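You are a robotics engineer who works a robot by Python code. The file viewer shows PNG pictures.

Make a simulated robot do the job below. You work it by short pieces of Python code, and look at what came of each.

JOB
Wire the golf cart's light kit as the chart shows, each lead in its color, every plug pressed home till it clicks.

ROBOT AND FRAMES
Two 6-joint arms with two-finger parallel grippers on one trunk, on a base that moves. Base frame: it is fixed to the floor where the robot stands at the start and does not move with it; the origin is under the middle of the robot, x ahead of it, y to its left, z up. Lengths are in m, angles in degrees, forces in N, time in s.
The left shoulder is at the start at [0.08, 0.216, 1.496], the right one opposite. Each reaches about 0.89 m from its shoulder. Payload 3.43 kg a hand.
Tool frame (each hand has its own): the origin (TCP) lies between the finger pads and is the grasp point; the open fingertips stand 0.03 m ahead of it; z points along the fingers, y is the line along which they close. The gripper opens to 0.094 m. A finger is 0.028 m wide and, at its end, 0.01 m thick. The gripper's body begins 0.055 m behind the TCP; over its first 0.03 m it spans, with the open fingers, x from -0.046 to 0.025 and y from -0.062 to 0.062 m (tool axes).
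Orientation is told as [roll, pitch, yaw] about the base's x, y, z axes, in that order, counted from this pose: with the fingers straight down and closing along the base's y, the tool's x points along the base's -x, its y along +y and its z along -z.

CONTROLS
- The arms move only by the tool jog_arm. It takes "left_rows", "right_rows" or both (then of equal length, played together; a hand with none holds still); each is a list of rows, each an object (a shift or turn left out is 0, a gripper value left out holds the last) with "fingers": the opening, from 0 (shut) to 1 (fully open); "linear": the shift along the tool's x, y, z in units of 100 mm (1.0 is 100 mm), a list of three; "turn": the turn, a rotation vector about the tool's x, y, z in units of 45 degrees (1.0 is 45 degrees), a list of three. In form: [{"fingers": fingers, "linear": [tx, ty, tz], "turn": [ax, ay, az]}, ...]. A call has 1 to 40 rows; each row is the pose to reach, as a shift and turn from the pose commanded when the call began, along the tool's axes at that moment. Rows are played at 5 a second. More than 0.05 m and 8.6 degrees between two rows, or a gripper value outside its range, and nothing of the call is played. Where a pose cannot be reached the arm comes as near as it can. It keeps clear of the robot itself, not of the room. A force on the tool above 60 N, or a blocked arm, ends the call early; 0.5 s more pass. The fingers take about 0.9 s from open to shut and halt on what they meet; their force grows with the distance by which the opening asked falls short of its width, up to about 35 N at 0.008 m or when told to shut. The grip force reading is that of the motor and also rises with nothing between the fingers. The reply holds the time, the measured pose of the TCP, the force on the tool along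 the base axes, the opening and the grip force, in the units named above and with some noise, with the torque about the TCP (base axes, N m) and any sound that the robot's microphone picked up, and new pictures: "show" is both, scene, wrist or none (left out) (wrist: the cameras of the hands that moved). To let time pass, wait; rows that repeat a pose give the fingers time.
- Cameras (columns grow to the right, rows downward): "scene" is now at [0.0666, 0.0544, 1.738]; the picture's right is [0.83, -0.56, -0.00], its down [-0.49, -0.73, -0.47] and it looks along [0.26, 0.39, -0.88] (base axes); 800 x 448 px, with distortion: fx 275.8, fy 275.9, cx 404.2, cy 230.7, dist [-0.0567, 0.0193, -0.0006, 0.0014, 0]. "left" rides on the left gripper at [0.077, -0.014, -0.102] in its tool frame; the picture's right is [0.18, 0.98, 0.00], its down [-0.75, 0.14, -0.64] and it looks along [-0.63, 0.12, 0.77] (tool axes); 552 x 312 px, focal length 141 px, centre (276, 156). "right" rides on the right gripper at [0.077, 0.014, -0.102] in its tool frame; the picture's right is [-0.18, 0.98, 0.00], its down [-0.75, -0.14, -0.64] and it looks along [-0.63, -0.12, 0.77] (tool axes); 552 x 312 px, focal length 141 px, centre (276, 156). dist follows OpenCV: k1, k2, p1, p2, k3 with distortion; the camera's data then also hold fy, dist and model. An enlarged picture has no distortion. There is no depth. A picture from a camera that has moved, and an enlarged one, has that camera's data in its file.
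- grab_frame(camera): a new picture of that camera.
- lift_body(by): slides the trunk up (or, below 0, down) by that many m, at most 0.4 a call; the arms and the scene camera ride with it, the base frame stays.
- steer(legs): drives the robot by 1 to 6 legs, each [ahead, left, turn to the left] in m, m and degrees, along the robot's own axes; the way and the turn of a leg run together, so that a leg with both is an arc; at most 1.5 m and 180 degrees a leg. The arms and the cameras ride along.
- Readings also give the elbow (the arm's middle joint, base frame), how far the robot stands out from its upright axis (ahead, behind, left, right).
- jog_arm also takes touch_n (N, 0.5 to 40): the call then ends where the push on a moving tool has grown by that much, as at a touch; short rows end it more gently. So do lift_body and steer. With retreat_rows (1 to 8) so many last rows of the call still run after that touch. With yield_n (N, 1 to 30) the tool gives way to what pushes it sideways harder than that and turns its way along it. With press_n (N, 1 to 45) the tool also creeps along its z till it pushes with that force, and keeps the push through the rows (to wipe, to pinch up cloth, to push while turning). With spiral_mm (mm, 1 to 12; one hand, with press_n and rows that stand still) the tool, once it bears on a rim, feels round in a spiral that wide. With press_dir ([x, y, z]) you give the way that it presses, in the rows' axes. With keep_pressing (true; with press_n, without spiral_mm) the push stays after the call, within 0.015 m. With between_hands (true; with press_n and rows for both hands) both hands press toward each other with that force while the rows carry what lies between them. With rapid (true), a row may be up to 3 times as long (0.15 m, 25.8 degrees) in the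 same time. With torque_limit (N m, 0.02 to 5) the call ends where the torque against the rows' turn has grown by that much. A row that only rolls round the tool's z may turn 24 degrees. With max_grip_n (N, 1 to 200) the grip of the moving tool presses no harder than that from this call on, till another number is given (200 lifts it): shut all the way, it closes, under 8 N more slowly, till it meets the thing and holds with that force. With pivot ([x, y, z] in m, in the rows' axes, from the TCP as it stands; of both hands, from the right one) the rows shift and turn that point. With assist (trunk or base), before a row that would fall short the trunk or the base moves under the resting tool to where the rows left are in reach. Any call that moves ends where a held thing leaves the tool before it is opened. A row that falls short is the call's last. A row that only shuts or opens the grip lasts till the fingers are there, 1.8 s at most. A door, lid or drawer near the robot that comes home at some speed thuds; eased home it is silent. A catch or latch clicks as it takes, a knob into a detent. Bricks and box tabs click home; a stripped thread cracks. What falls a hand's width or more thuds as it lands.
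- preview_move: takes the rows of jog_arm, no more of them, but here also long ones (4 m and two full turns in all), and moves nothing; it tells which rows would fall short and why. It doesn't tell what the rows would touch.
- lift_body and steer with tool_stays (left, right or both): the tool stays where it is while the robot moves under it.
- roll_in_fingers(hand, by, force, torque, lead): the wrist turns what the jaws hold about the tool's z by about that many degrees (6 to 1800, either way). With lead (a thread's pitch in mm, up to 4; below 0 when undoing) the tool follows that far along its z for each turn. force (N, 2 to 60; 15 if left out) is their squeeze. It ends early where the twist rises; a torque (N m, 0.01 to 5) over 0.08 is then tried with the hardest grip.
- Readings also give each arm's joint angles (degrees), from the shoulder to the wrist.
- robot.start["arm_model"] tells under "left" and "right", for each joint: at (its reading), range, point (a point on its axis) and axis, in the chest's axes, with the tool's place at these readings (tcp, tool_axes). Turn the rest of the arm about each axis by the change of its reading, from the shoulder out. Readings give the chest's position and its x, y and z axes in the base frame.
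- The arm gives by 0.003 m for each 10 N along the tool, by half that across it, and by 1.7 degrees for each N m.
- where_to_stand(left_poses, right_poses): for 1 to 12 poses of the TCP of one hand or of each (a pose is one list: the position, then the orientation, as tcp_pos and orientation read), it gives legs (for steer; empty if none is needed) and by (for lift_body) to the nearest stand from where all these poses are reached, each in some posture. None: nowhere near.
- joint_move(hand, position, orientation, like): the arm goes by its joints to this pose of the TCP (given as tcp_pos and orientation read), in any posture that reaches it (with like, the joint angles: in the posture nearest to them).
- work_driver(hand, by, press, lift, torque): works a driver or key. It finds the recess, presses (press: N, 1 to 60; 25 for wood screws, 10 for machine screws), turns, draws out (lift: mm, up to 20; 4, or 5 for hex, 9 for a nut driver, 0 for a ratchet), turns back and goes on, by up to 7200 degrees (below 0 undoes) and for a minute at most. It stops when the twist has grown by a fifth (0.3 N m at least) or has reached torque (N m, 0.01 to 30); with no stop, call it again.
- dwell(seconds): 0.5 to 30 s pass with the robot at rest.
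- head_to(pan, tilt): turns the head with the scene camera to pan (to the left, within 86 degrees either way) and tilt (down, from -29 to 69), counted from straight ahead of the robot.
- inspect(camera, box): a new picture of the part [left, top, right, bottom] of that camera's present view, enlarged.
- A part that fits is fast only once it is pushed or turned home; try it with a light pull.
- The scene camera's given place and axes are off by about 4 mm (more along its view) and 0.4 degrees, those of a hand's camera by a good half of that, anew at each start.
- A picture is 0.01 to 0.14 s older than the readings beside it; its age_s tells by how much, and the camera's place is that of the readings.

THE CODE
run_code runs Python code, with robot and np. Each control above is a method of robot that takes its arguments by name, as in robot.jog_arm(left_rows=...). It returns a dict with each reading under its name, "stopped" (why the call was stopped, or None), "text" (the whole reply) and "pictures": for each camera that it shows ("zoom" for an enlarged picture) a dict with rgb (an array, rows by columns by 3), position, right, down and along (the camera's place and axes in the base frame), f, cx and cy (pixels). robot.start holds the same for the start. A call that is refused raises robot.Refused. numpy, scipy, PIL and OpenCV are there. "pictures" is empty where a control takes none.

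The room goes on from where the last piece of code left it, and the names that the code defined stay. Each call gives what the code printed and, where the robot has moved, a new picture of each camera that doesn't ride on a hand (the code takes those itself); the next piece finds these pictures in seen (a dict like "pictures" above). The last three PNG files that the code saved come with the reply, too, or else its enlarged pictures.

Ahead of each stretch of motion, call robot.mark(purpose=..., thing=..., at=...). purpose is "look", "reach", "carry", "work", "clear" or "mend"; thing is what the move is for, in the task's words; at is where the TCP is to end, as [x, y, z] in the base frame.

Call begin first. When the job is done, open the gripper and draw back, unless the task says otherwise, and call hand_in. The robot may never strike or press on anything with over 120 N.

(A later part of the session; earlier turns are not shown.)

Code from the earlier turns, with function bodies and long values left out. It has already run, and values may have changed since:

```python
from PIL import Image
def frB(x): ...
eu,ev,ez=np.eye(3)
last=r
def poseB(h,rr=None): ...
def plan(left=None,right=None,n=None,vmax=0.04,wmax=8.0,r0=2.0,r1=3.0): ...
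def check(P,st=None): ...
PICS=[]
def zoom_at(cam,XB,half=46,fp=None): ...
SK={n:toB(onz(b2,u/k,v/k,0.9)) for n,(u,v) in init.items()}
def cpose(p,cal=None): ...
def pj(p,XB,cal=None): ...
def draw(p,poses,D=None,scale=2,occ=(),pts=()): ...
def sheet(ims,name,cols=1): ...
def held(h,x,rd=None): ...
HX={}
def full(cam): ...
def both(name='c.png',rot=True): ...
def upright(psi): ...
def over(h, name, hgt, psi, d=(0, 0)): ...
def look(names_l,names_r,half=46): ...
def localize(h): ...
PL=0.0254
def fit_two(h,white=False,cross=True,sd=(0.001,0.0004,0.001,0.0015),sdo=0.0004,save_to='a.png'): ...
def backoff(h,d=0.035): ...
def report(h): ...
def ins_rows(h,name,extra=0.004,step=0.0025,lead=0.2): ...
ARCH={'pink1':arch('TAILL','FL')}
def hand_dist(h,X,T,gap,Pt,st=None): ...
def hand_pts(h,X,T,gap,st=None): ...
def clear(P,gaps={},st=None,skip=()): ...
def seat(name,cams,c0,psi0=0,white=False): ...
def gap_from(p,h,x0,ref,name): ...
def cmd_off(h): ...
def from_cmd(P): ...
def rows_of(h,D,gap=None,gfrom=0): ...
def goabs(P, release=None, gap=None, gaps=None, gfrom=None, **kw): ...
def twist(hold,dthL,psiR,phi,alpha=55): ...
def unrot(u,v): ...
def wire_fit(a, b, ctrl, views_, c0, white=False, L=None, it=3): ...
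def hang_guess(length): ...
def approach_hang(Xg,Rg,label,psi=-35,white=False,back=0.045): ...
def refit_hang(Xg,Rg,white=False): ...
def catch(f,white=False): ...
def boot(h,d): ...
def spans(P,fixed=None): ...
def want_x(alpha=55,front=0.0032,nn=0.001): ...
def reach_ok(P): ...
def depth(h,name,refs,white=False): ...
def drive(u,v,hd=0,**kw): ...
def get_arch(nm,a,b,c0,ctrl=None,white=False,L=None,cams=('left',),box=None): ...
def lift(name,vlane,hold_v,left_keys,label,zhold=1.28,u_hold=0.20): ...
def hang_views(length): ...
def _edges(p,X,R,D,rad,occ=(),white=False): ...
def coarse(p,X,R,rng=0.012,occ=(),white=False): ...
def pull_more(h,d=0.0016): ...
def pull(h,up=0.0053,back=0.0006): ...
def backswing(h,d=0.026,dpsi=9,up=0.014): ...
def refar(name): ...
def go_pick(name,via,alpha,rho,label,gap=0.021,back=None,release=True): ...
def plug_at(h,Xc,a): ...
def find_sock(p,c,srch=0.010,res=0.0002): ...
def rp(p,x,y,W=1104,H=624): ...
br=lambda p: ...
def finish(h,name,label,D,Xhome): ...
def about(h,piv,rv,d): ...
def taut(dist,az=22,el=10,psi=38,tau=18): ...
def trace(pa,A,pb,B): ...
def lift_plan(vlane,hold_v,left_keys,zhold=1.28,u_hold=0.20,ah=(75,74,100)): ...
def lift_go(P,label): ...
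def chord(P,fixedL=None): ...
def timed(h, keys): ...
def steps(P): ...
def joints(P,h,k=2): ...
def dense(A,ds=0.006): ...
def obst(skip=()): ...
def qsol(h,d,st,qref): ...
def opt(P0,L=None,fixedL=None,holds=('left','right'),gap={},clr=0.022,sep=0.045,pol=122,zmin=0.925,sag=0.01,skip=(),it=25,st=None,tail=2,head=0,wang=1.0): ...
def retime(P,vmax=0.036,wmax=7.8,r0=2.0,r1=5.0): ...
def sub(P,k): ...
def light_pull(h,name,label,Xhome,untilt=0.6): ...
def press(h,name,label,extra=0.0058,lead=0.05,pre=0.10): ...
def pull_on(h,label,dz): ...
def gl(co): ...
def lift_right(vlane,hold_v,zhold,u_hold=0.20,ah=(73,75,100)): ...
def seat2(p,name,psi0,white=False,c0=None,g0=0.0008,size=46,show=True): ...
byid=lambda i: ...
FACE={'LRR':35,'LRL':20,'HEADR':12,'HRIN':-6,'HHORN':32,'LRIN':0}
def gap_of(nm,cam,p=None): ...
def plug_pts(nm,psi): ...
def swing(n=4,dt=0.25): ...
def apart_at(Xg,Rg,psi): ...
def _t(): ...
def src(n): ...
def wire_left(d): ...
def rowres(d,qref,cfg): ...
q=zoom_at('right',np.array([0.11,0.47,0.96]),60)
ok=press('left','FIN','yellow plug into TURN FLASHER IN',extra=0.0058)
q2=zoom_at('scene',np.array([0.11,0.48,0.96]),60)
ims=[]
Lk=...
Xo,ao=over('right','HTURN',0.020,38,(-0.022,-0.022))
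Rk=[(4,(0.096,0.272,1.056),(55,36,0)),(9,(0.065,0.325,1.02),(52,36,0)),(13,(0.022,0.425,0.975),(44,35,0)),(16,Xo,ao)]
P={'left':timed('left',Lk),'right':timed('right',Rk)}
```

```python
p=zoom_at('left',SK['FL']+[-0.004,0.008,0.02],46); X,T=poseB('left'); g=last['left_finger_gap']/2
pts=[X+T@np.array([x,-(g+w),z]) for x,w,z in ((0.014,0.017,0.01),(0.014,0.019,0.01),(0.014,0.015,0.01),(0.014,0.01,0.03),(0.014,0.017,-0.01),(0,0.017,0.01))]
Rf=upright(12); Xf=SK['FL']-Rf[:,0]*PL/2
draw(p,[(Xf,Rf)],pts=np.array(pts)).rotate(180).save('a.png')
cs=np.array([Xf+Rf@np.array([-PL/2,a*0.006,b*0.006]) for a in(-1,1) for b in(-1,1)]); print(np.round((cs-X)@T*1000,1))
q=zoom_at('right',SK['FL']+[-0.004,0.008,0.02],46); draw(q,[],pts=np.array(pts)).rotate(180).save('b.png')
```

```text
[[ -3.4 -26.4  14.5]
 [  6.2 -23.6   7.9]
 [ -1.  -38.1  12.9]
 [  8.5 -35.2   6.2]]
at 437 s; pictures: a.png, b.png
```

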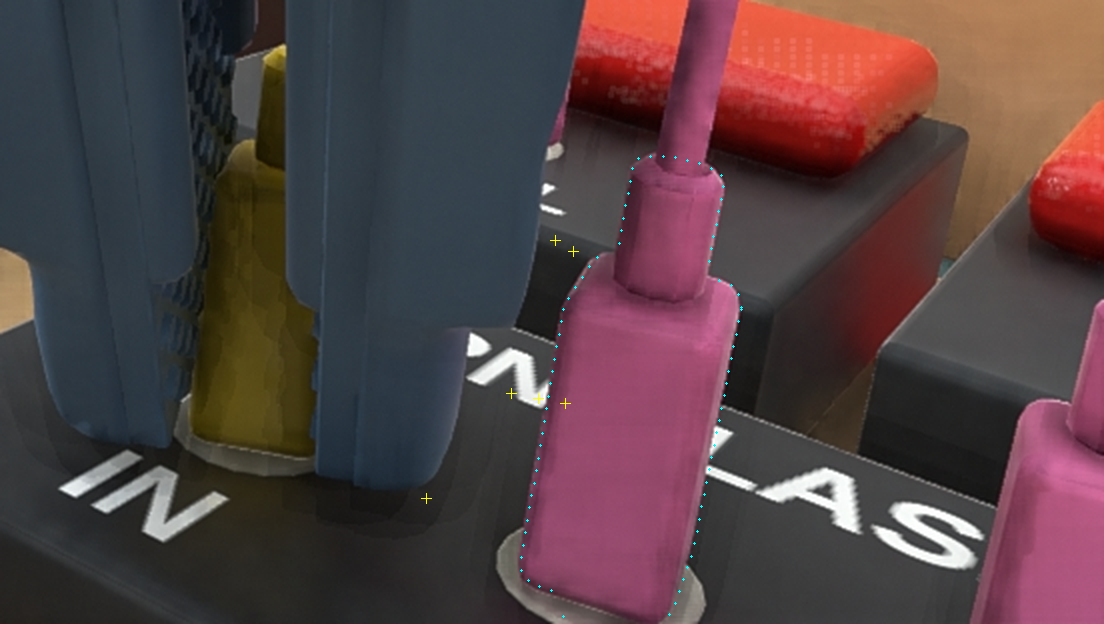

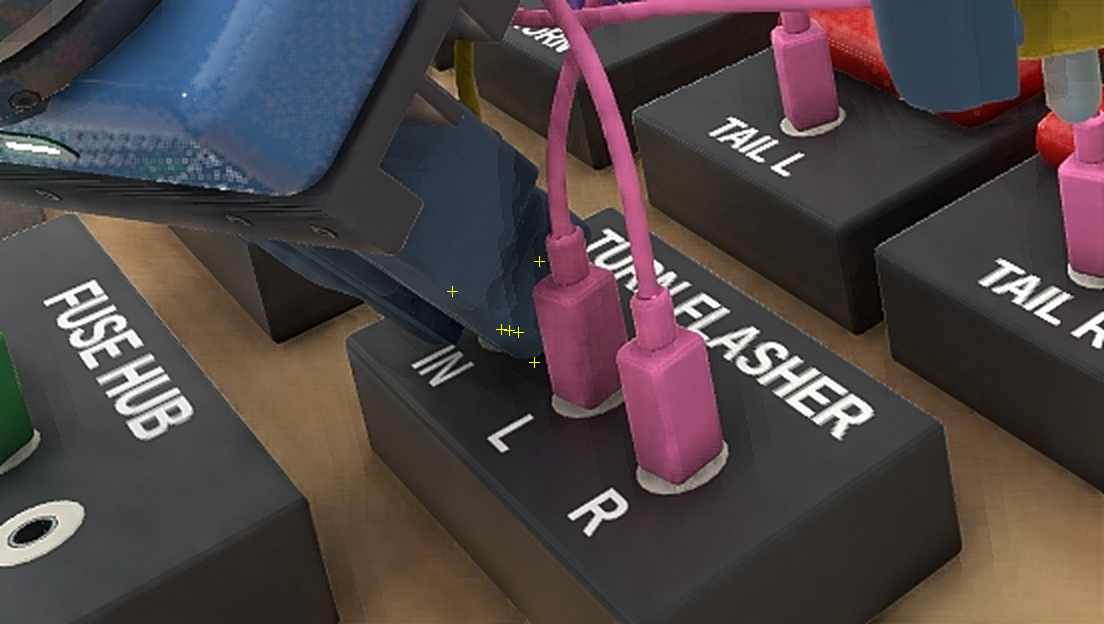

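```python
Lk=[(3,*backoff('left',0.034)),(6,(0.035,0.468,0.962),(16,35,0)),(9,(-0.012,0.502,0.968),(0,35,0)),(12,(-0.030,0.58,0.972),(-14,35,0)),(16,(-0.038,0.652,0.975),(-22,35,0))]
P={'left':timed('left',Lk),'right':timed('right',Rk)}; check(P); clear(P,{'left':0.019}); assert reach_ok(P)
robot.mark(purpose='carry',thing='second yellow plug to FUSE HUB TURN, the left hand drawing clear',at=frB(P['right'][-1,:3]).tolist())
goabs(P,release='left',gap=0.019)
q=zoom_at('scene',np.array([0.10,0.50,0.96]),70); Image.fromarray(q['rgb']).save('b.png'); both()
```

```text
left 16 rows; margin 4.1 max step 14.6 end [ 14. -35.   0. 143.  20. -79. -35.]
right 16 rows; margin 2.8 max step 8.5 end [-43. -14.   0. 126.  -3. -77.   5.]
   left to pink1 2 mm fingers row 1 | end 218 tips
   left to pink2 9 mm body row 0 | end 187 tips
   left to green -5 mm body row 0 | end 98 tips
   left to yplug -5 mm tips row 0 | end 195 tips
   hands apart 90 mm body row 15
every row is in reach
t 442.0 stopped None stand [-0.3584  0.4503  0.0762  1.3998]
  left [-0.0382  0.6525  0.9769] [-22.  35.  -0.] F [-0.1 -0.2 -0.3] gap 0.0192 0.1 q [12.9, -35.2, 0.0, 142.9, 19.6, -78.6, -33.8]
  right [0.0033 0.4771 0.9535] [38.  34.8  0.1] F [-0.5 -0.5 -0.3] gap 0.0111 34.6 q [-42.2, -14.5, 0.0, 126.0, -2.5, -76.6, 4.1]
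  > left joints allow a turn about the tool's z of: [130.0, -200.0]
  > right joints allow a turn about the tool's z of: [160.0, -170.0]
   left measured - commanded mm [-0.2  0.4  1.6] deg [-0.02  0.01  0.01] 8
   right measured - commanded mm [ 0.6 -2.5 -0.4] deg [ 0.04 -0.   -0.07] 3
at 442 s; pictures: scene, b.png, c.png
```

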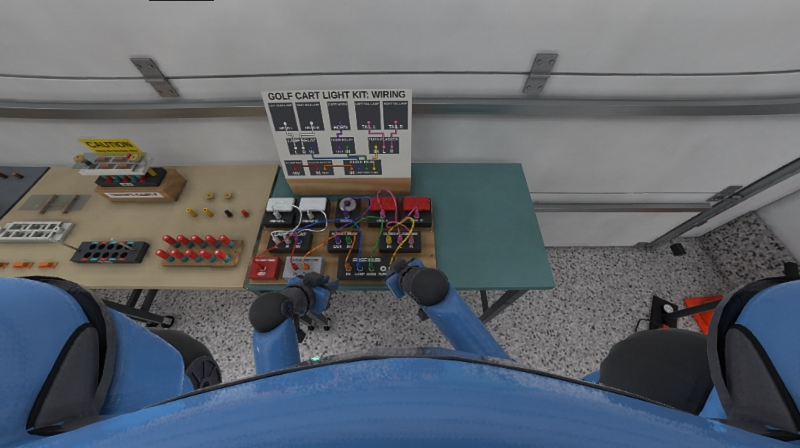

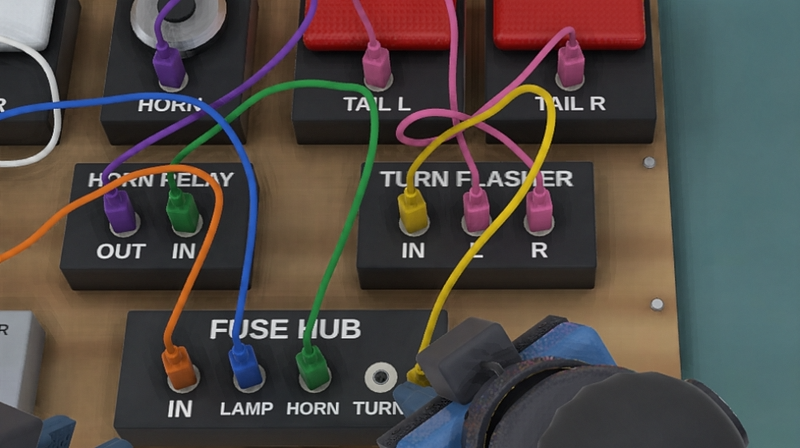

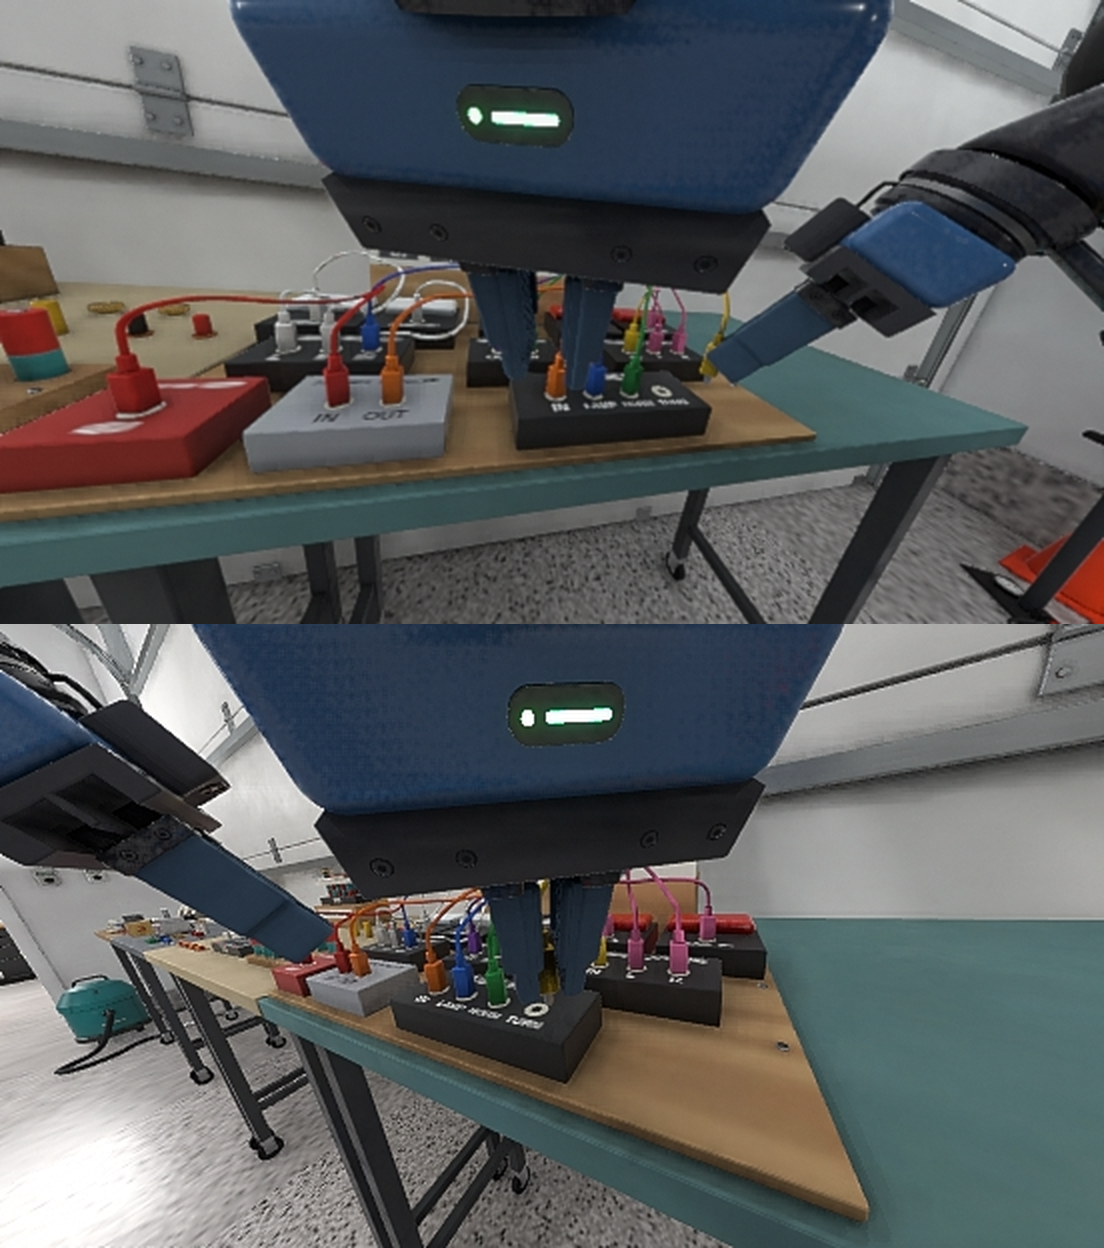

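```python
look(['HTURN'],['HTURN']); localize('left'); localize('right')
HX['right'],_=fit_two('right',sd=(0.0008,0.0003,0.0008,0.001),save_to=None)
HX['right'],_=fit_two('right',sd=(0.0006,0.0003,0.0006,0.0008),save_to='b.png'); report('right')
Xo,ao=over('right','HTURN',0.010,38)
P=plan(right=[(Xo+[-0.007,-0.007,0.004],ao),(Xo,ao)],vmax=0.012); check(P); clear(P)
robot.mark(purpose='carry',thing='second yellow plug to FUSE HUB TURN',at=frB(Xo).tolist()); goabs(P)
look(['HTURN'],['HTURN']); localize('left'); localize('right')
HX['right'],_=fit_two('right',sd=(0.0006,0.0003,0.0006,0.0008),save_to=None)
HX['right'],_=fit_two('right',sd=(0.0006,0.0003,0.0006,0.0008),save_to='a.png'); report('right'); D,Xh=ins_rows('right','HTURN')
```

```text
left 610 [('HTURN', [1.1, -0.0], 0.95)]
right 611 [('HTURN', [0.3, -0.8], 0.94)]
left located: shift mm [-0.49 -0.4  -0.31] turn 0.02 n 1 rms 0.0
right located: shift mm [-0.39  0.62  0.06] turn 0.01 n 1 rms 0.12
right in hand [-6.18 -0.07 32.22 55.72  0.28 -0.04] n 50 71 rms 0.78
right in hand [-6.19 -0.05 32.22 55.64  0.24 -0.01] n 50 70 rms 0.72
right plug front clear of fingertips mm 3.14 tip edge middle at n 6.36
right 5 rows; margin 21.8 max step 1.9 end [-43.  -9.   0. 120.  -3. -76.   5.]
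   right to green 19 mm tips row 4 | end 19 tips
   right to plugs 19 mm tips row 4 | end 19 tips
   hands apart 81 mm body row 4
t 443.3 stopped None stand [-0.3586  0.4502  0.0762  1.3998]
  left [-0.0384  0.6524  0.977 ] [-22.  35.  -0.] F [-0.8 -0.4 -0.2] gap 0.0192 0.1 q [12.9, -35.2, 0.0, 142.9, 19.6, -78.6, -33.8]
  right [0.0227 0.5014 0.9444] [37.8 34.2 -0.1] F [-0.6 -0.6  0.2] gap 0.0111 34.5 q [-43.1, -9.4, 0.0, 120.1, -3.1, -76.6, 5.0]
  > right joints allow a turn about the tool's z of: [160.0, -170.0]
   right measured - commanded mm [-1.1 -0.9  0.2] deg [-0.14  0.07 -0.06] 4
left 616 [('HTURN', [1.2, 0.0], 0.95)]
right 617 [('HTURN', [0.2, -0.2], 0.94)]
left located: shift mm [-0.54 -0.46 -0.34] turn 0.02 n 1 rms 0.01
right located: shift mm [-0.13  0.17 -0.03] turn 0.0 n 1 rms 0.05
right in hand [-6.32 -0.02 32.32 55.36  0.26 -0.09] n 45 59 rms 0.68
right in hand [-6.38 -0.03 32.39 55.39  0.19 -0.12] n 47 61 rms 0.7
right plug front clear of fingertips mm 3.1 tip edge middle at n 6.61
tip over socket mm [-1.56 -1.16  9.98] axis [-0.005 -0.006 -1.   ]
at 443 s; pictures: scene, b.png, a.png
```

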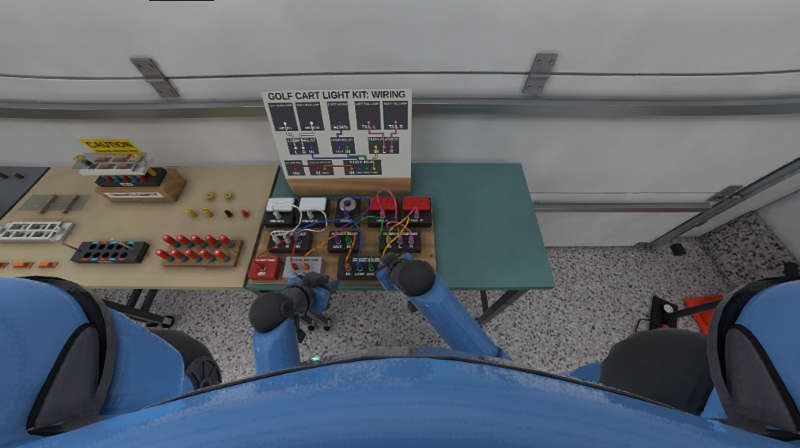

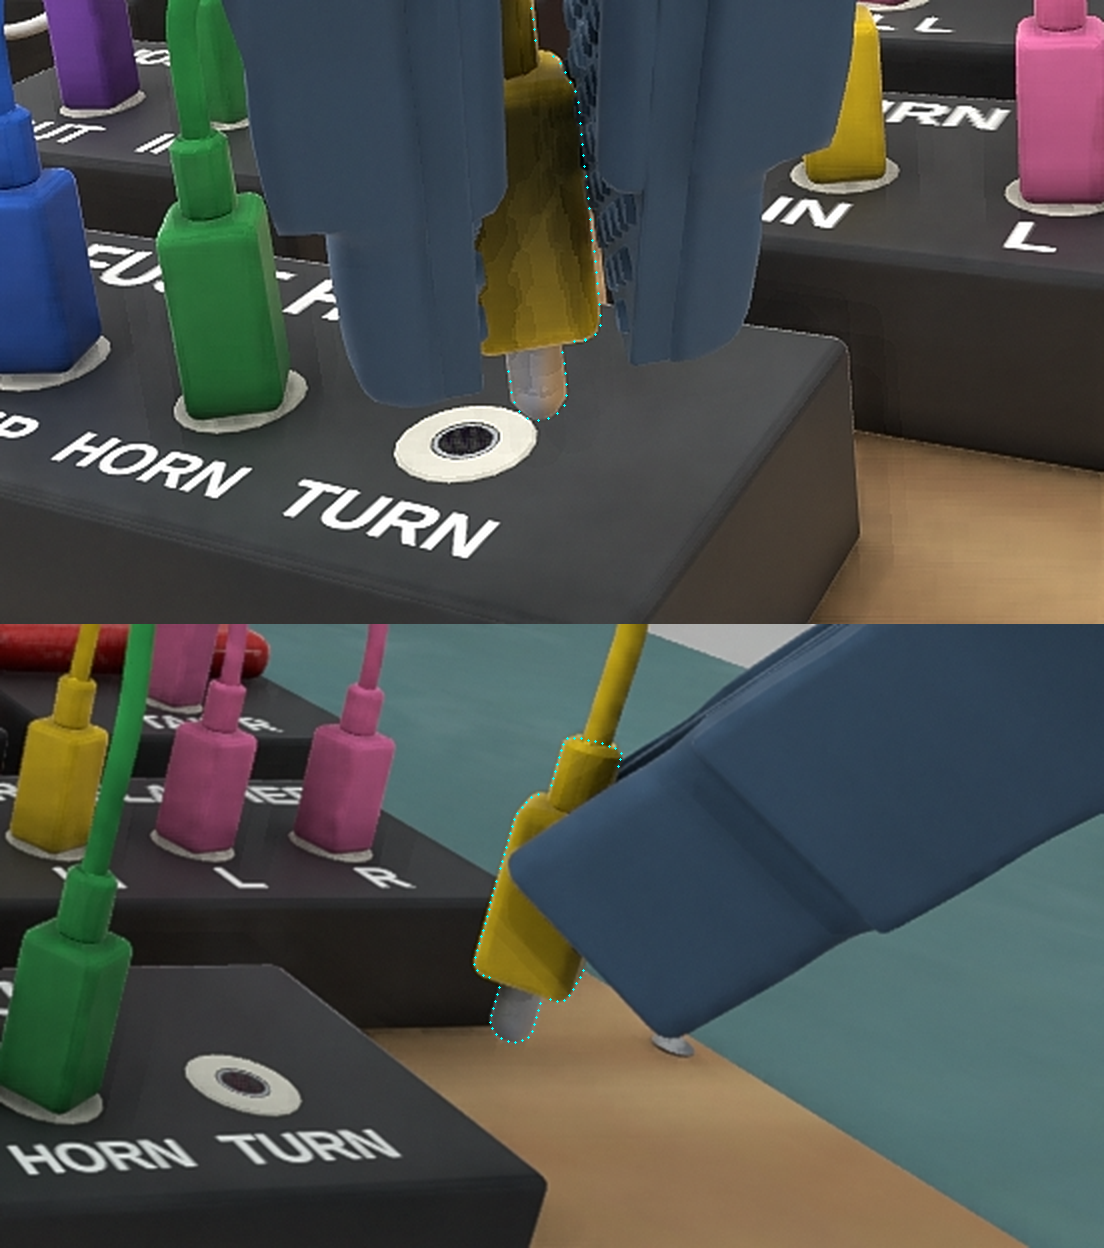

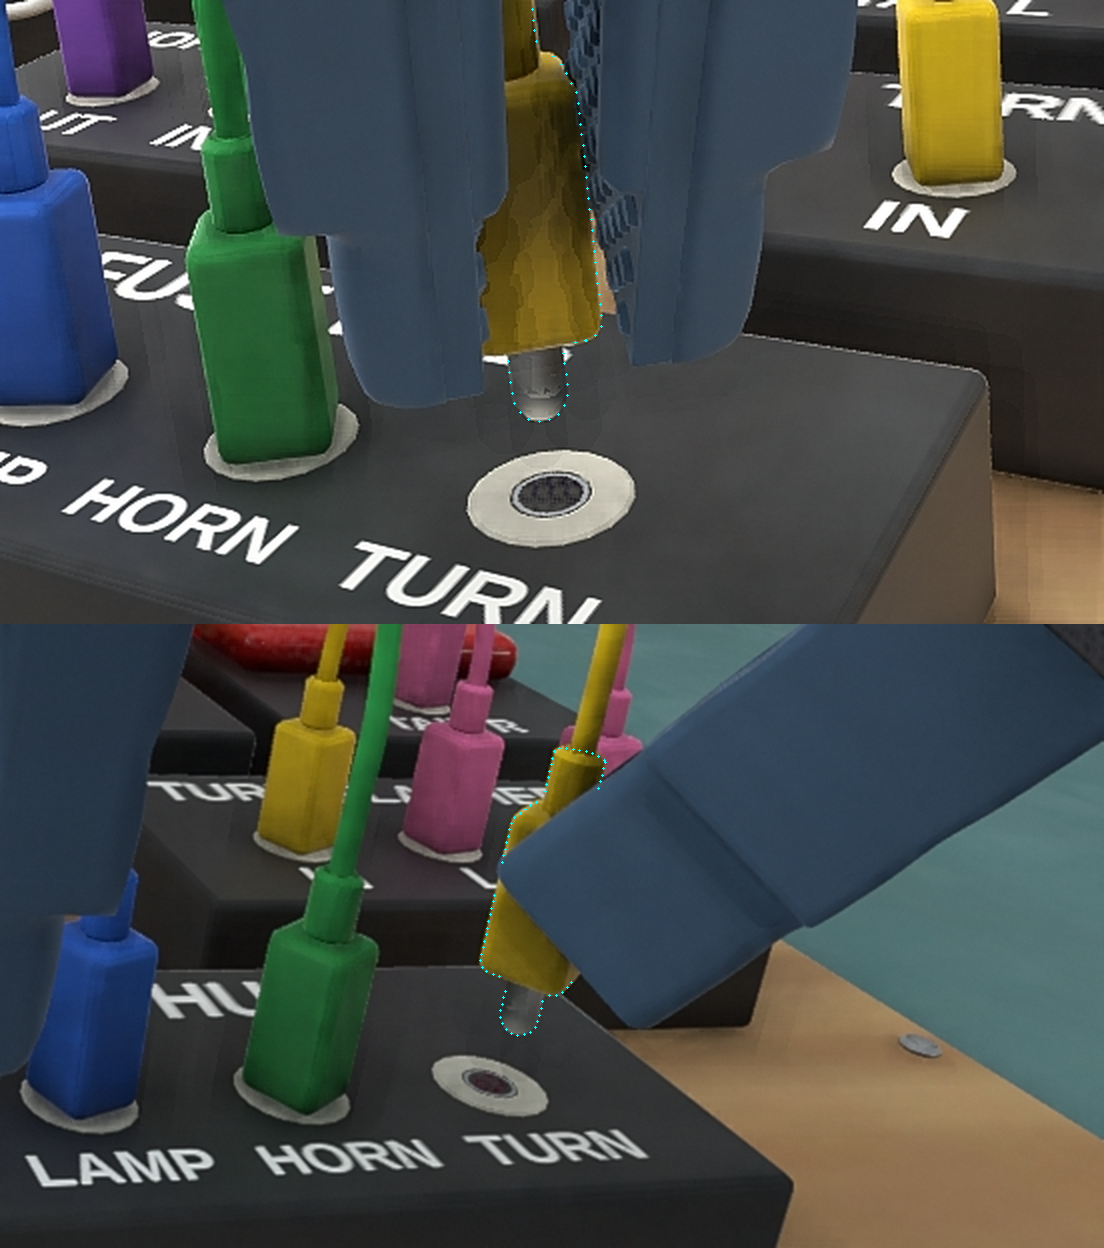

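```python
ok=press('right','HTURN','yellow plug into FUSE HUB TURN',extra=0.0062); print(ok)
x,ims=fit_two('right',cross=False,sd=(0.0005,0.0003,0.0005,0.0008),save_to=None); X,R=held('right',x); print('front face over socket mm',np.round((X+R[:,0]*PL/2-SK['HTURN'])*1000,2))
q=zoom_at('left',SK['HTURN']+[0,0,0.01],46); sheet([ims[0],Image.fromarray(q['rgb']).resize((1104,624),Image.LANCZOS).rotate(180)],'a.png')
```

```text
tip over socket mm [-1.56 -1.16  9.98] axis [-0.005 -0.006 -1.   ]
t 445.6 stopped None stand [-0.3618  0.4496  0.0762  1.401 ]
  left [-0.0403  0.651   0.9768] [-21.9  35.    0.1] F [-0.4  0.   0.5] gap 0.0192 0.1 q [12.9, -35.2, 0.0, 142.9, 19.6, -78.5, -33.8]
  right [0.024  0.5029 0.9254] [38.3 35.1  0.3] F [-4.7 -2.1 14.6] gap 0.0111 34.8 q [-42.8, -10.1, 0.0, 116.6, -2.7, -71.6, 4.9]
  > right joints allow a turn about the tool's z of: [160.0, -170.0]
  > heard: snap
   right measured - commanded mm [-1.9 -0.8  7.1] deg [ 0.73 -0.79  0.08] 5
from home mm [-0.12  0.67  1.05]
t 446.5 stopped None stand [-0.3594  0.4492  0.0762  1.3998]
  left [-0.039   0.6522  0.9762] [-22.   34.9  -0. ] F [-0.5 -0.3 -1.1] gap 0.0192 0.1 q [12.9, -35.2, 0.0, 143.0, 19.6, -78.6, -33.8]
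  right [0.0243 0.5034 0.9252] [37.9 34.9 -0. ] F [-2.5 -2.8  1.3] gap 0.0111 34.9 q [-43.0, -10.1, 0.0, 116.8, -3.0, -71.9, 5.1]
  > right joints allow a turn about the tool's z of: [160.0, -170.0]
   right measured - commanded mm [-1.1  0.1 -0.6] deg [-0.09 -0.04 -0.01] 6
after pull, from home mm [0.19 1.12 0.8 ]
True
right in hand [-6.19 -0.08 32.33 55.06  0.    0.  ] n 36 0 rms 0.58
front face over socket mm [0.31 0.87 0.91]
at 447 s; pictures: scene, a.png
```

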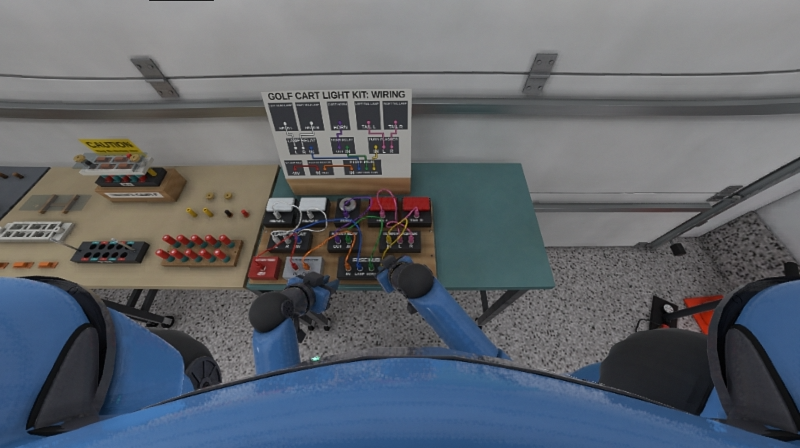

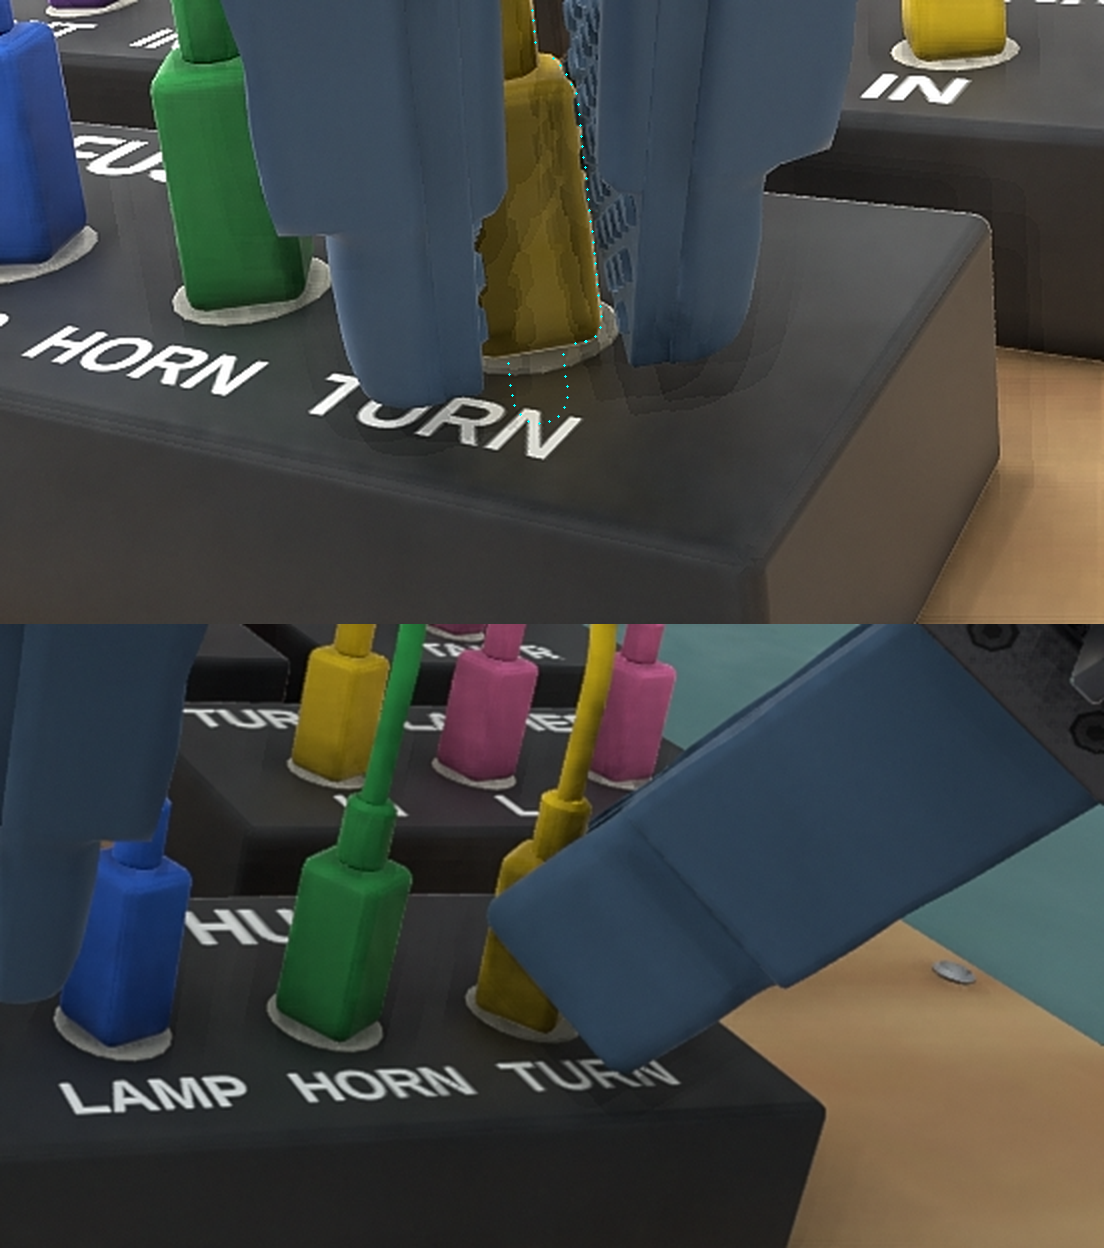

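```python
FACE['HTURN']=38; ims=[]
for nm,cam in (('HTURN','left'),('HTURN','right'),('HHORN','left'),('HLAMP','left'),('FIN','right'),('FIN','left')):
    im,g=gap_of(nm,cam); ims.append(im)
sheet(ims,'b.png',3)
```

```text
HTURN left gap 0.4 +- 0.1 face 39 side 0.32 tilt [-0.9  0.7] inl 43 / 44 ring shift mm [ 0.74 -0.8 ] px/mm 2.9
HTURN right gap 0.38 +- 0.08 face 39 side -0.01 tilt [ 0.3 -0. ] inl 18 / 21 ring shift mm [0.7  0.73] px/mm 5.2
HHORN left gap 0.63 +- 0.09 face 33 side -0.22 tilt [ 0.5 -0.4] inl 75 / 80 ring shift mm [ 0.94 -0.89] px/mm 3.1
HLAMP left gap 0.63 +- 0.09 face 21 side 0.18 tilt [-0.4  0.2] inl 24 / 24 ring shift mm [ 0.85 -0.85] px/mm 3.3
FIN right gap 0.55 +- 0.09 face 26 side 0.11 tilt [-0.1  0. ] inl 33 / 34 ring shift mm [0.62 0.56] px/mm 3.6
FIN left gap 0.56 +- 0.09 face 30 side 0.28 tilt [-0.1 -0. ] inl 82 / 85 ring shift mm [ 0.79 -1.07] px/mm 2.3
at 447 s; pictures: b.png
```

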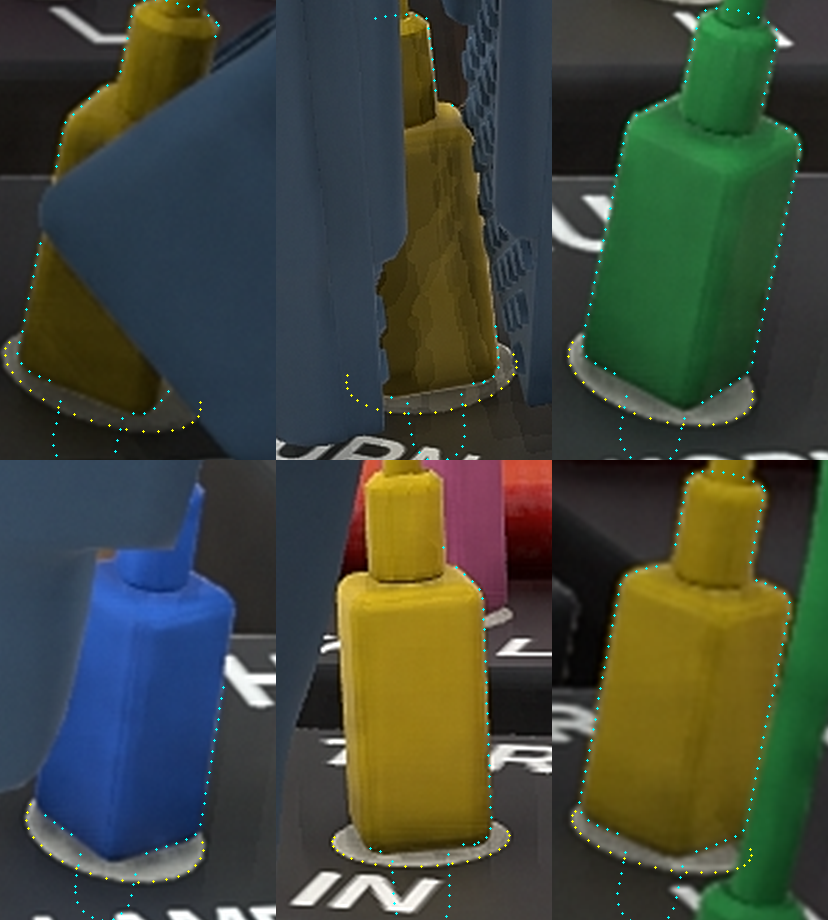

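```python
pull_on('right','yellow plug in FUSE HUB TURN',0.0015); ims=[]
for nm,cam in (('HTURN','left'),('HTURN','right')):
    im,g=gap_of(nm,cam); ims.append(im)
# the plugs that the two hand cameras see from here
for cam in ('left','right'):
    fp=full(cam)
    for nm in SK:
        if nm=='HTURN': continue
        u,v=pj(fp,SK[nm]); d=np.linalg.norm(SK[nm]-cpose(fp)[0])
        if 10<u<542 and 10<v<302: print(cam,nm,round(u),round(v),round(d,2),end=' | ')
    print()
q=zoom_at('scene',np.array([0.10,0.50,0.96]),70); Image.fromarray(q['rgb']).save('b.png'); both()
```

```text
t 447.0 stopped None stand [-0.358   0.4498  0.0762  1.4   ]
  left [-0.0385  0.6524  0.9759] [-22.   34.8  -0.1] F [-0.7  0.5  0.4] gap 0.0192 0.1 q [12.9, -35.2, 0.0, 143.0, 19.6, -78.6, -33.8]
  right [0.0239 0.5035 0.9261] [38.1 34.7  0.1] F [-1.  -1.4 -3.3] gap 0.0111 35.2 q [-43.0, -10.0, 0.0, 116.9, -3.0, -72.4, 5.1]
  > right joints allow a turn about the tool's z of: [160.0, -170.0]
   right measured - commanded mm [-1.4  0.2 -1.2] deg [-0.17  0.17  0.03] 7
from home [-0.15  1.21  1.72]
HTURN left gap 0.27 +- 0.09 face 39 side 0.44 tilt [-1.2  0.8] inl 41 / 46 ring shift mm [ 0.8  -0.85] px/mm 2.9
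HTURN right gap 1.04 +- 0.08 face 35 side 1.0 tilt [-0.4 -0.3] inl 12 / 19 ring shift mm [-0.4   0.88] px/mm 5.1
left HORN 298 151 0.4 | left TAILL 259 149 0.43 | left TAILR 227 148 0.48 | left LRIN 366 138 0.33 | left HROUT 302 137 0.32 | left HRIN 286 137 0.32 | left FIN 237 137 0.36 | left FL 225 137 0.38 | left FR 213 137 0.4 | left VOUT 355 112 0.24 | left HIN 274 115 0.25 | left HLAMP 255 115 0.26 | left HHORN 237 116 0.27 | left HEADR 343 152 0.41 | left HEADL 392 153 0.44 | left LRR 385 138 0.34 | left LRL 407 138 0.36 | left VIN 382 111 0.25 | left BAT 479 108 0.31 | 
right HORN 285 165 0.38 | right TAILL 241 165 0.33 | right TAILR 182 164 0.32 | right LRIN 349 158 0.41 | right HROUT 314 156 0.32 | right HRIN 302 155 0.29 | right FIN 242 151 0.24 | right FL 220 150 0.23 | right FR 194 149 0.23 | right VOUT 378 144 0.34 | right HIN 336 137 0.23 | right HLAMP 320 134 0.21 | right HHORN 300 131 0.18 | right HEADR 317 166 0.45 | right HEADL 340 166 0.54 | right LRR 357 158 0.44 | right LRL 364 159 0.47 | right VIN 387 145 0.37 | right BAT 408 149 0.46 |
at 447 s; pictures: scene, b.png, c.png
```

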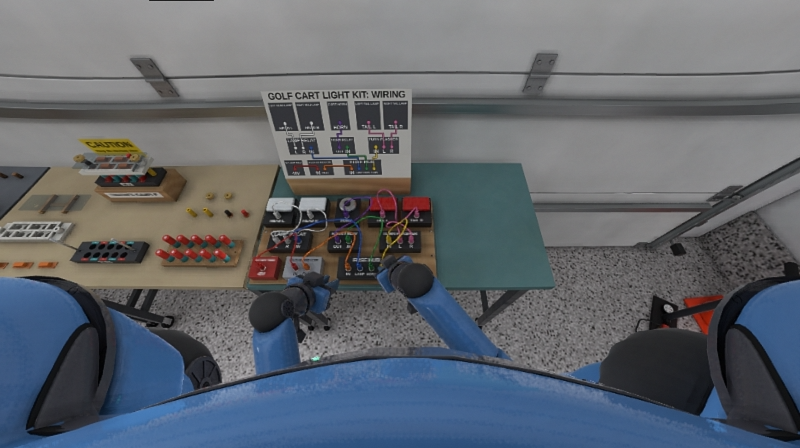

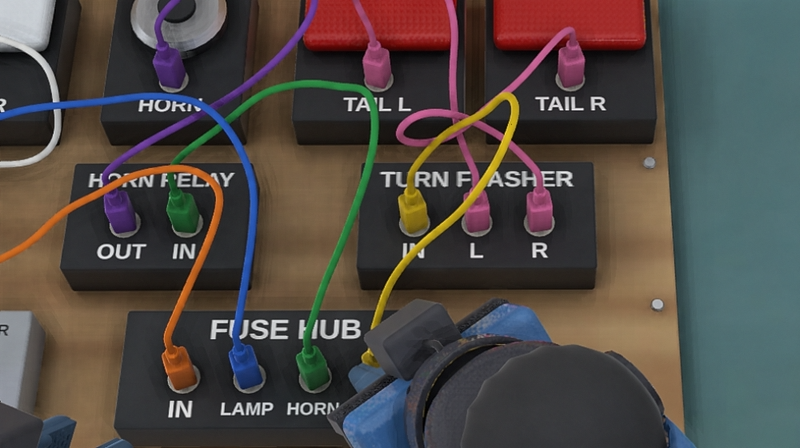

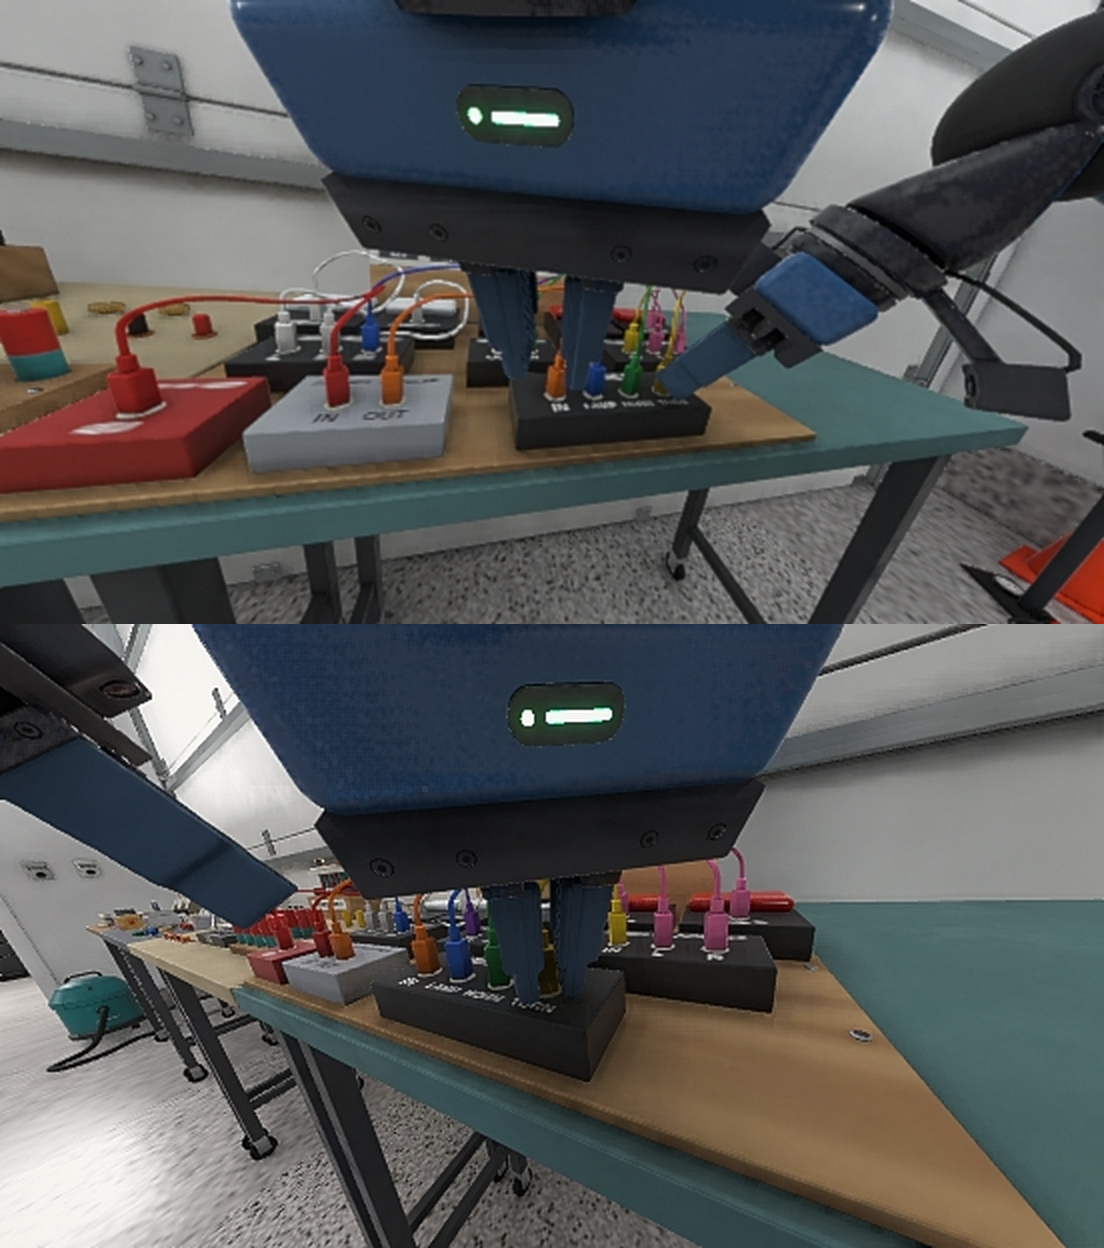

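```python
old=[p for p in PICS if p['cam']=='right' and abs(p['t']-446.5)<0.2]; oldl=[p for p in PICS if p['cam']=='left' and abs(p['t']-446.5)<0.2]
def crop_at(p,X,w=0.014,h=0.018,size=(420,540)):
    sc=p['f']/np.linalg.norm(X-cpose(p)[0]); u,v=pj(p,X); im=Image.fromarray(p['rgb']).transform(size,Image.EXTENT,(u-w*sc,v-h*sc,u+w*sc,v+h*sc),Image.BICUBIC); return im.rotate(180) if p['cam']!='scene' else im
Xc=SK['HTURN']+[0,0,0.010]
pn=zoom_at('right',SK['HTURN']+[0,0,0.014],46); pl=zoom_at('left',SK['HTURN']+[0,0,0.014],46)
sheet([crop_at(old[1],Xc),crop_at(pn,Xc),crop_at(oldl[1],Xc),crop_at(pl,Xc)],'a.png',2)
for i in range(2): gap_of('HTURN','left'); gap_of('HTURN','right')
```

```text
HTURN left gap 0.33 +- 0.09 face 40 side 0.43 tilt [-1.2  0.8] inl 42 / 44 ring shift mm [ 0.82 -0.87] px/mm 2.9
HTURN right gap 1.02 +- 0.08 face 35 side 1.0 tilt [-0.4 -0.4] inl 12 / 19 ring shift mm [-0.4   0.91] px/mm 5.1
HTURN left gap 0.3 +- 0.1 face 39 side 0.43 tilt [-1.2  0.8] inl 43 / 46 ring shift mm [ 0.81 -0.86] px/mm 2.9
HTURN right gap 0.79 +- 0.09 face 30 side 0.01 tilt [1.3 0.8] inl 6 / 12 ring shift mm [-0.92  0.81] px/mm 5.1
at 447 s; pictures: a.png
```

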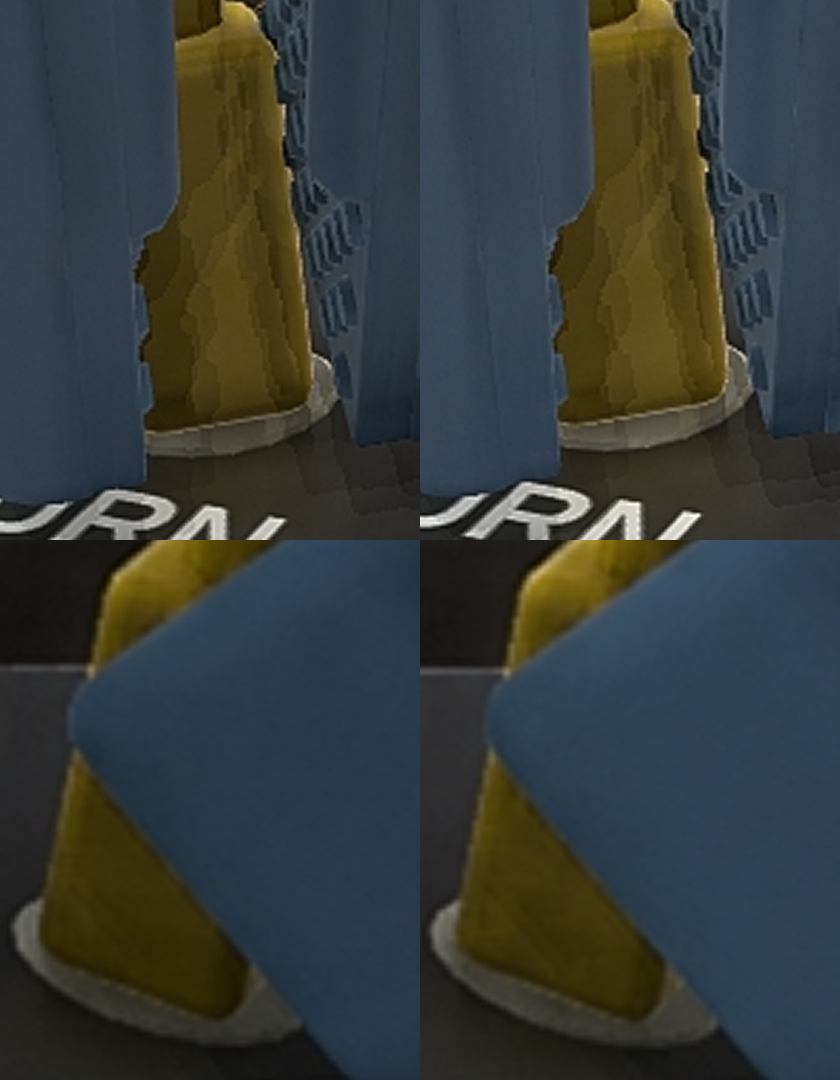

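```python
GAP={}; ims=[]
for nm,cam in (('FIN','right'),('FL','right'),('FR','right'),('TAILR','right'),('HIN','right'),('HLAMP','right'),('HROUT','right'),('VOUT','left'),('VIN','left'),('BAT','left'),('LRIN','left'),('LRL','left')):
    try:
        im,g=gap_of(nm,cam); ims.append(im); GAP[nm]=round(g*1000,2)
    except Exception as e: print(nm,'failed',e)
sheet(ims,'b.png',4); print(GAP)
```

```text
FIN right gap 0.73 +- 0.09 face 23 side 0.67 tilt [-0.1  0.1] inl 35 / 35 ring shift mm [0.04 1.  ] px/mm 3.6
FL right gap 0.67 +- 0.07 face 13 side 0.55 tilt [ 0.5 -0.3] inl 71 / 77 ring shift mm [0.21 1.1 ] px/mm 3.7
FR right gap 0.65 +- 0.06 face 11 side 0.56 tilt [-0.4 -0.2] inl 72 / 75 ring shift mm [0.23 1.14] px/mm 3.7
TAILR right gap 2.36 +- 0.07 face -24 side -0.64 tilt [-0.   0.4] inl 43 / 64 ring shift mm [ 1.46 -0.22] px/mm 2.7
HIN right gap 0.79 +- 0.05 face 23 side 0.7 tilt [ 0.  -0.1] inl 83 / 89 ring shift mm [-0.13  1.06] px/mm 3.7
HLAMP right gap 0.91 +- 0.05 face 21 side 0.59 tilt [0.3 0.8] inl 77 / 88 ring shift mm [0.17 1.11] px/mm 4.1
HROUT right gap 2.98 +- 0.06 face 12 side 0.51 tilt [0.2 0.1] inl 60 / 62 ring shift mm [-0.24 -0.99] px/mm 2.7
VOUT left gap 0.34 +- 0.08 face 5 side -0.37 tilt [ 0.5 -0.2] inl 77 / 82 ring shift mm [ 1.51 -1.07] px/mm 3.5
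VIN left gap 0.59 +- 0.08 face 30 side -0.34 tilt [ 0.6 -0.5] inl 69 / 83 ring shift mm [ 2.02 -1.31] px/mm 3.3
BAT left gap 0.4 +- 0.05 face -12 side -0.12 tilt [-0.1  0.6] inl 56 / 90 ring shift mm [ 3.1  -1.83] px/mm 2.8
LRIN left gap 0.32 +- 0.08 face -1 side 0.09 tilt [0.6 0. ] inl 82 / 85 ring shift mm [ 1.06 -1.21] px/mm 2.6
LRL left gap 0.34 +- 0.09 face 19 side 0.44 tilt [ 0.2 -0.3] inl 53 / 68 ring shift mm [ 1.1  -1.12] px/mm 2.4
{'FIN': np.float64(0.73), 'FL': np.float64(0.67), 'FR': np.float64(0.65), 'TAILR': np.float64(2.36), 'HIN': np.float64(0.79), 'HLAMP': np.float64(0.91), 'HROUT': np.float64(2.98), 'VOUT': np.float64(0.34), 'VIN': np.float64(0.59), 'BAT': np.float64(0.4), 'LRIN': np.float64(0.32), 'LRL': np.float64(0.34)}
at 447 s; pictures: b.png
```

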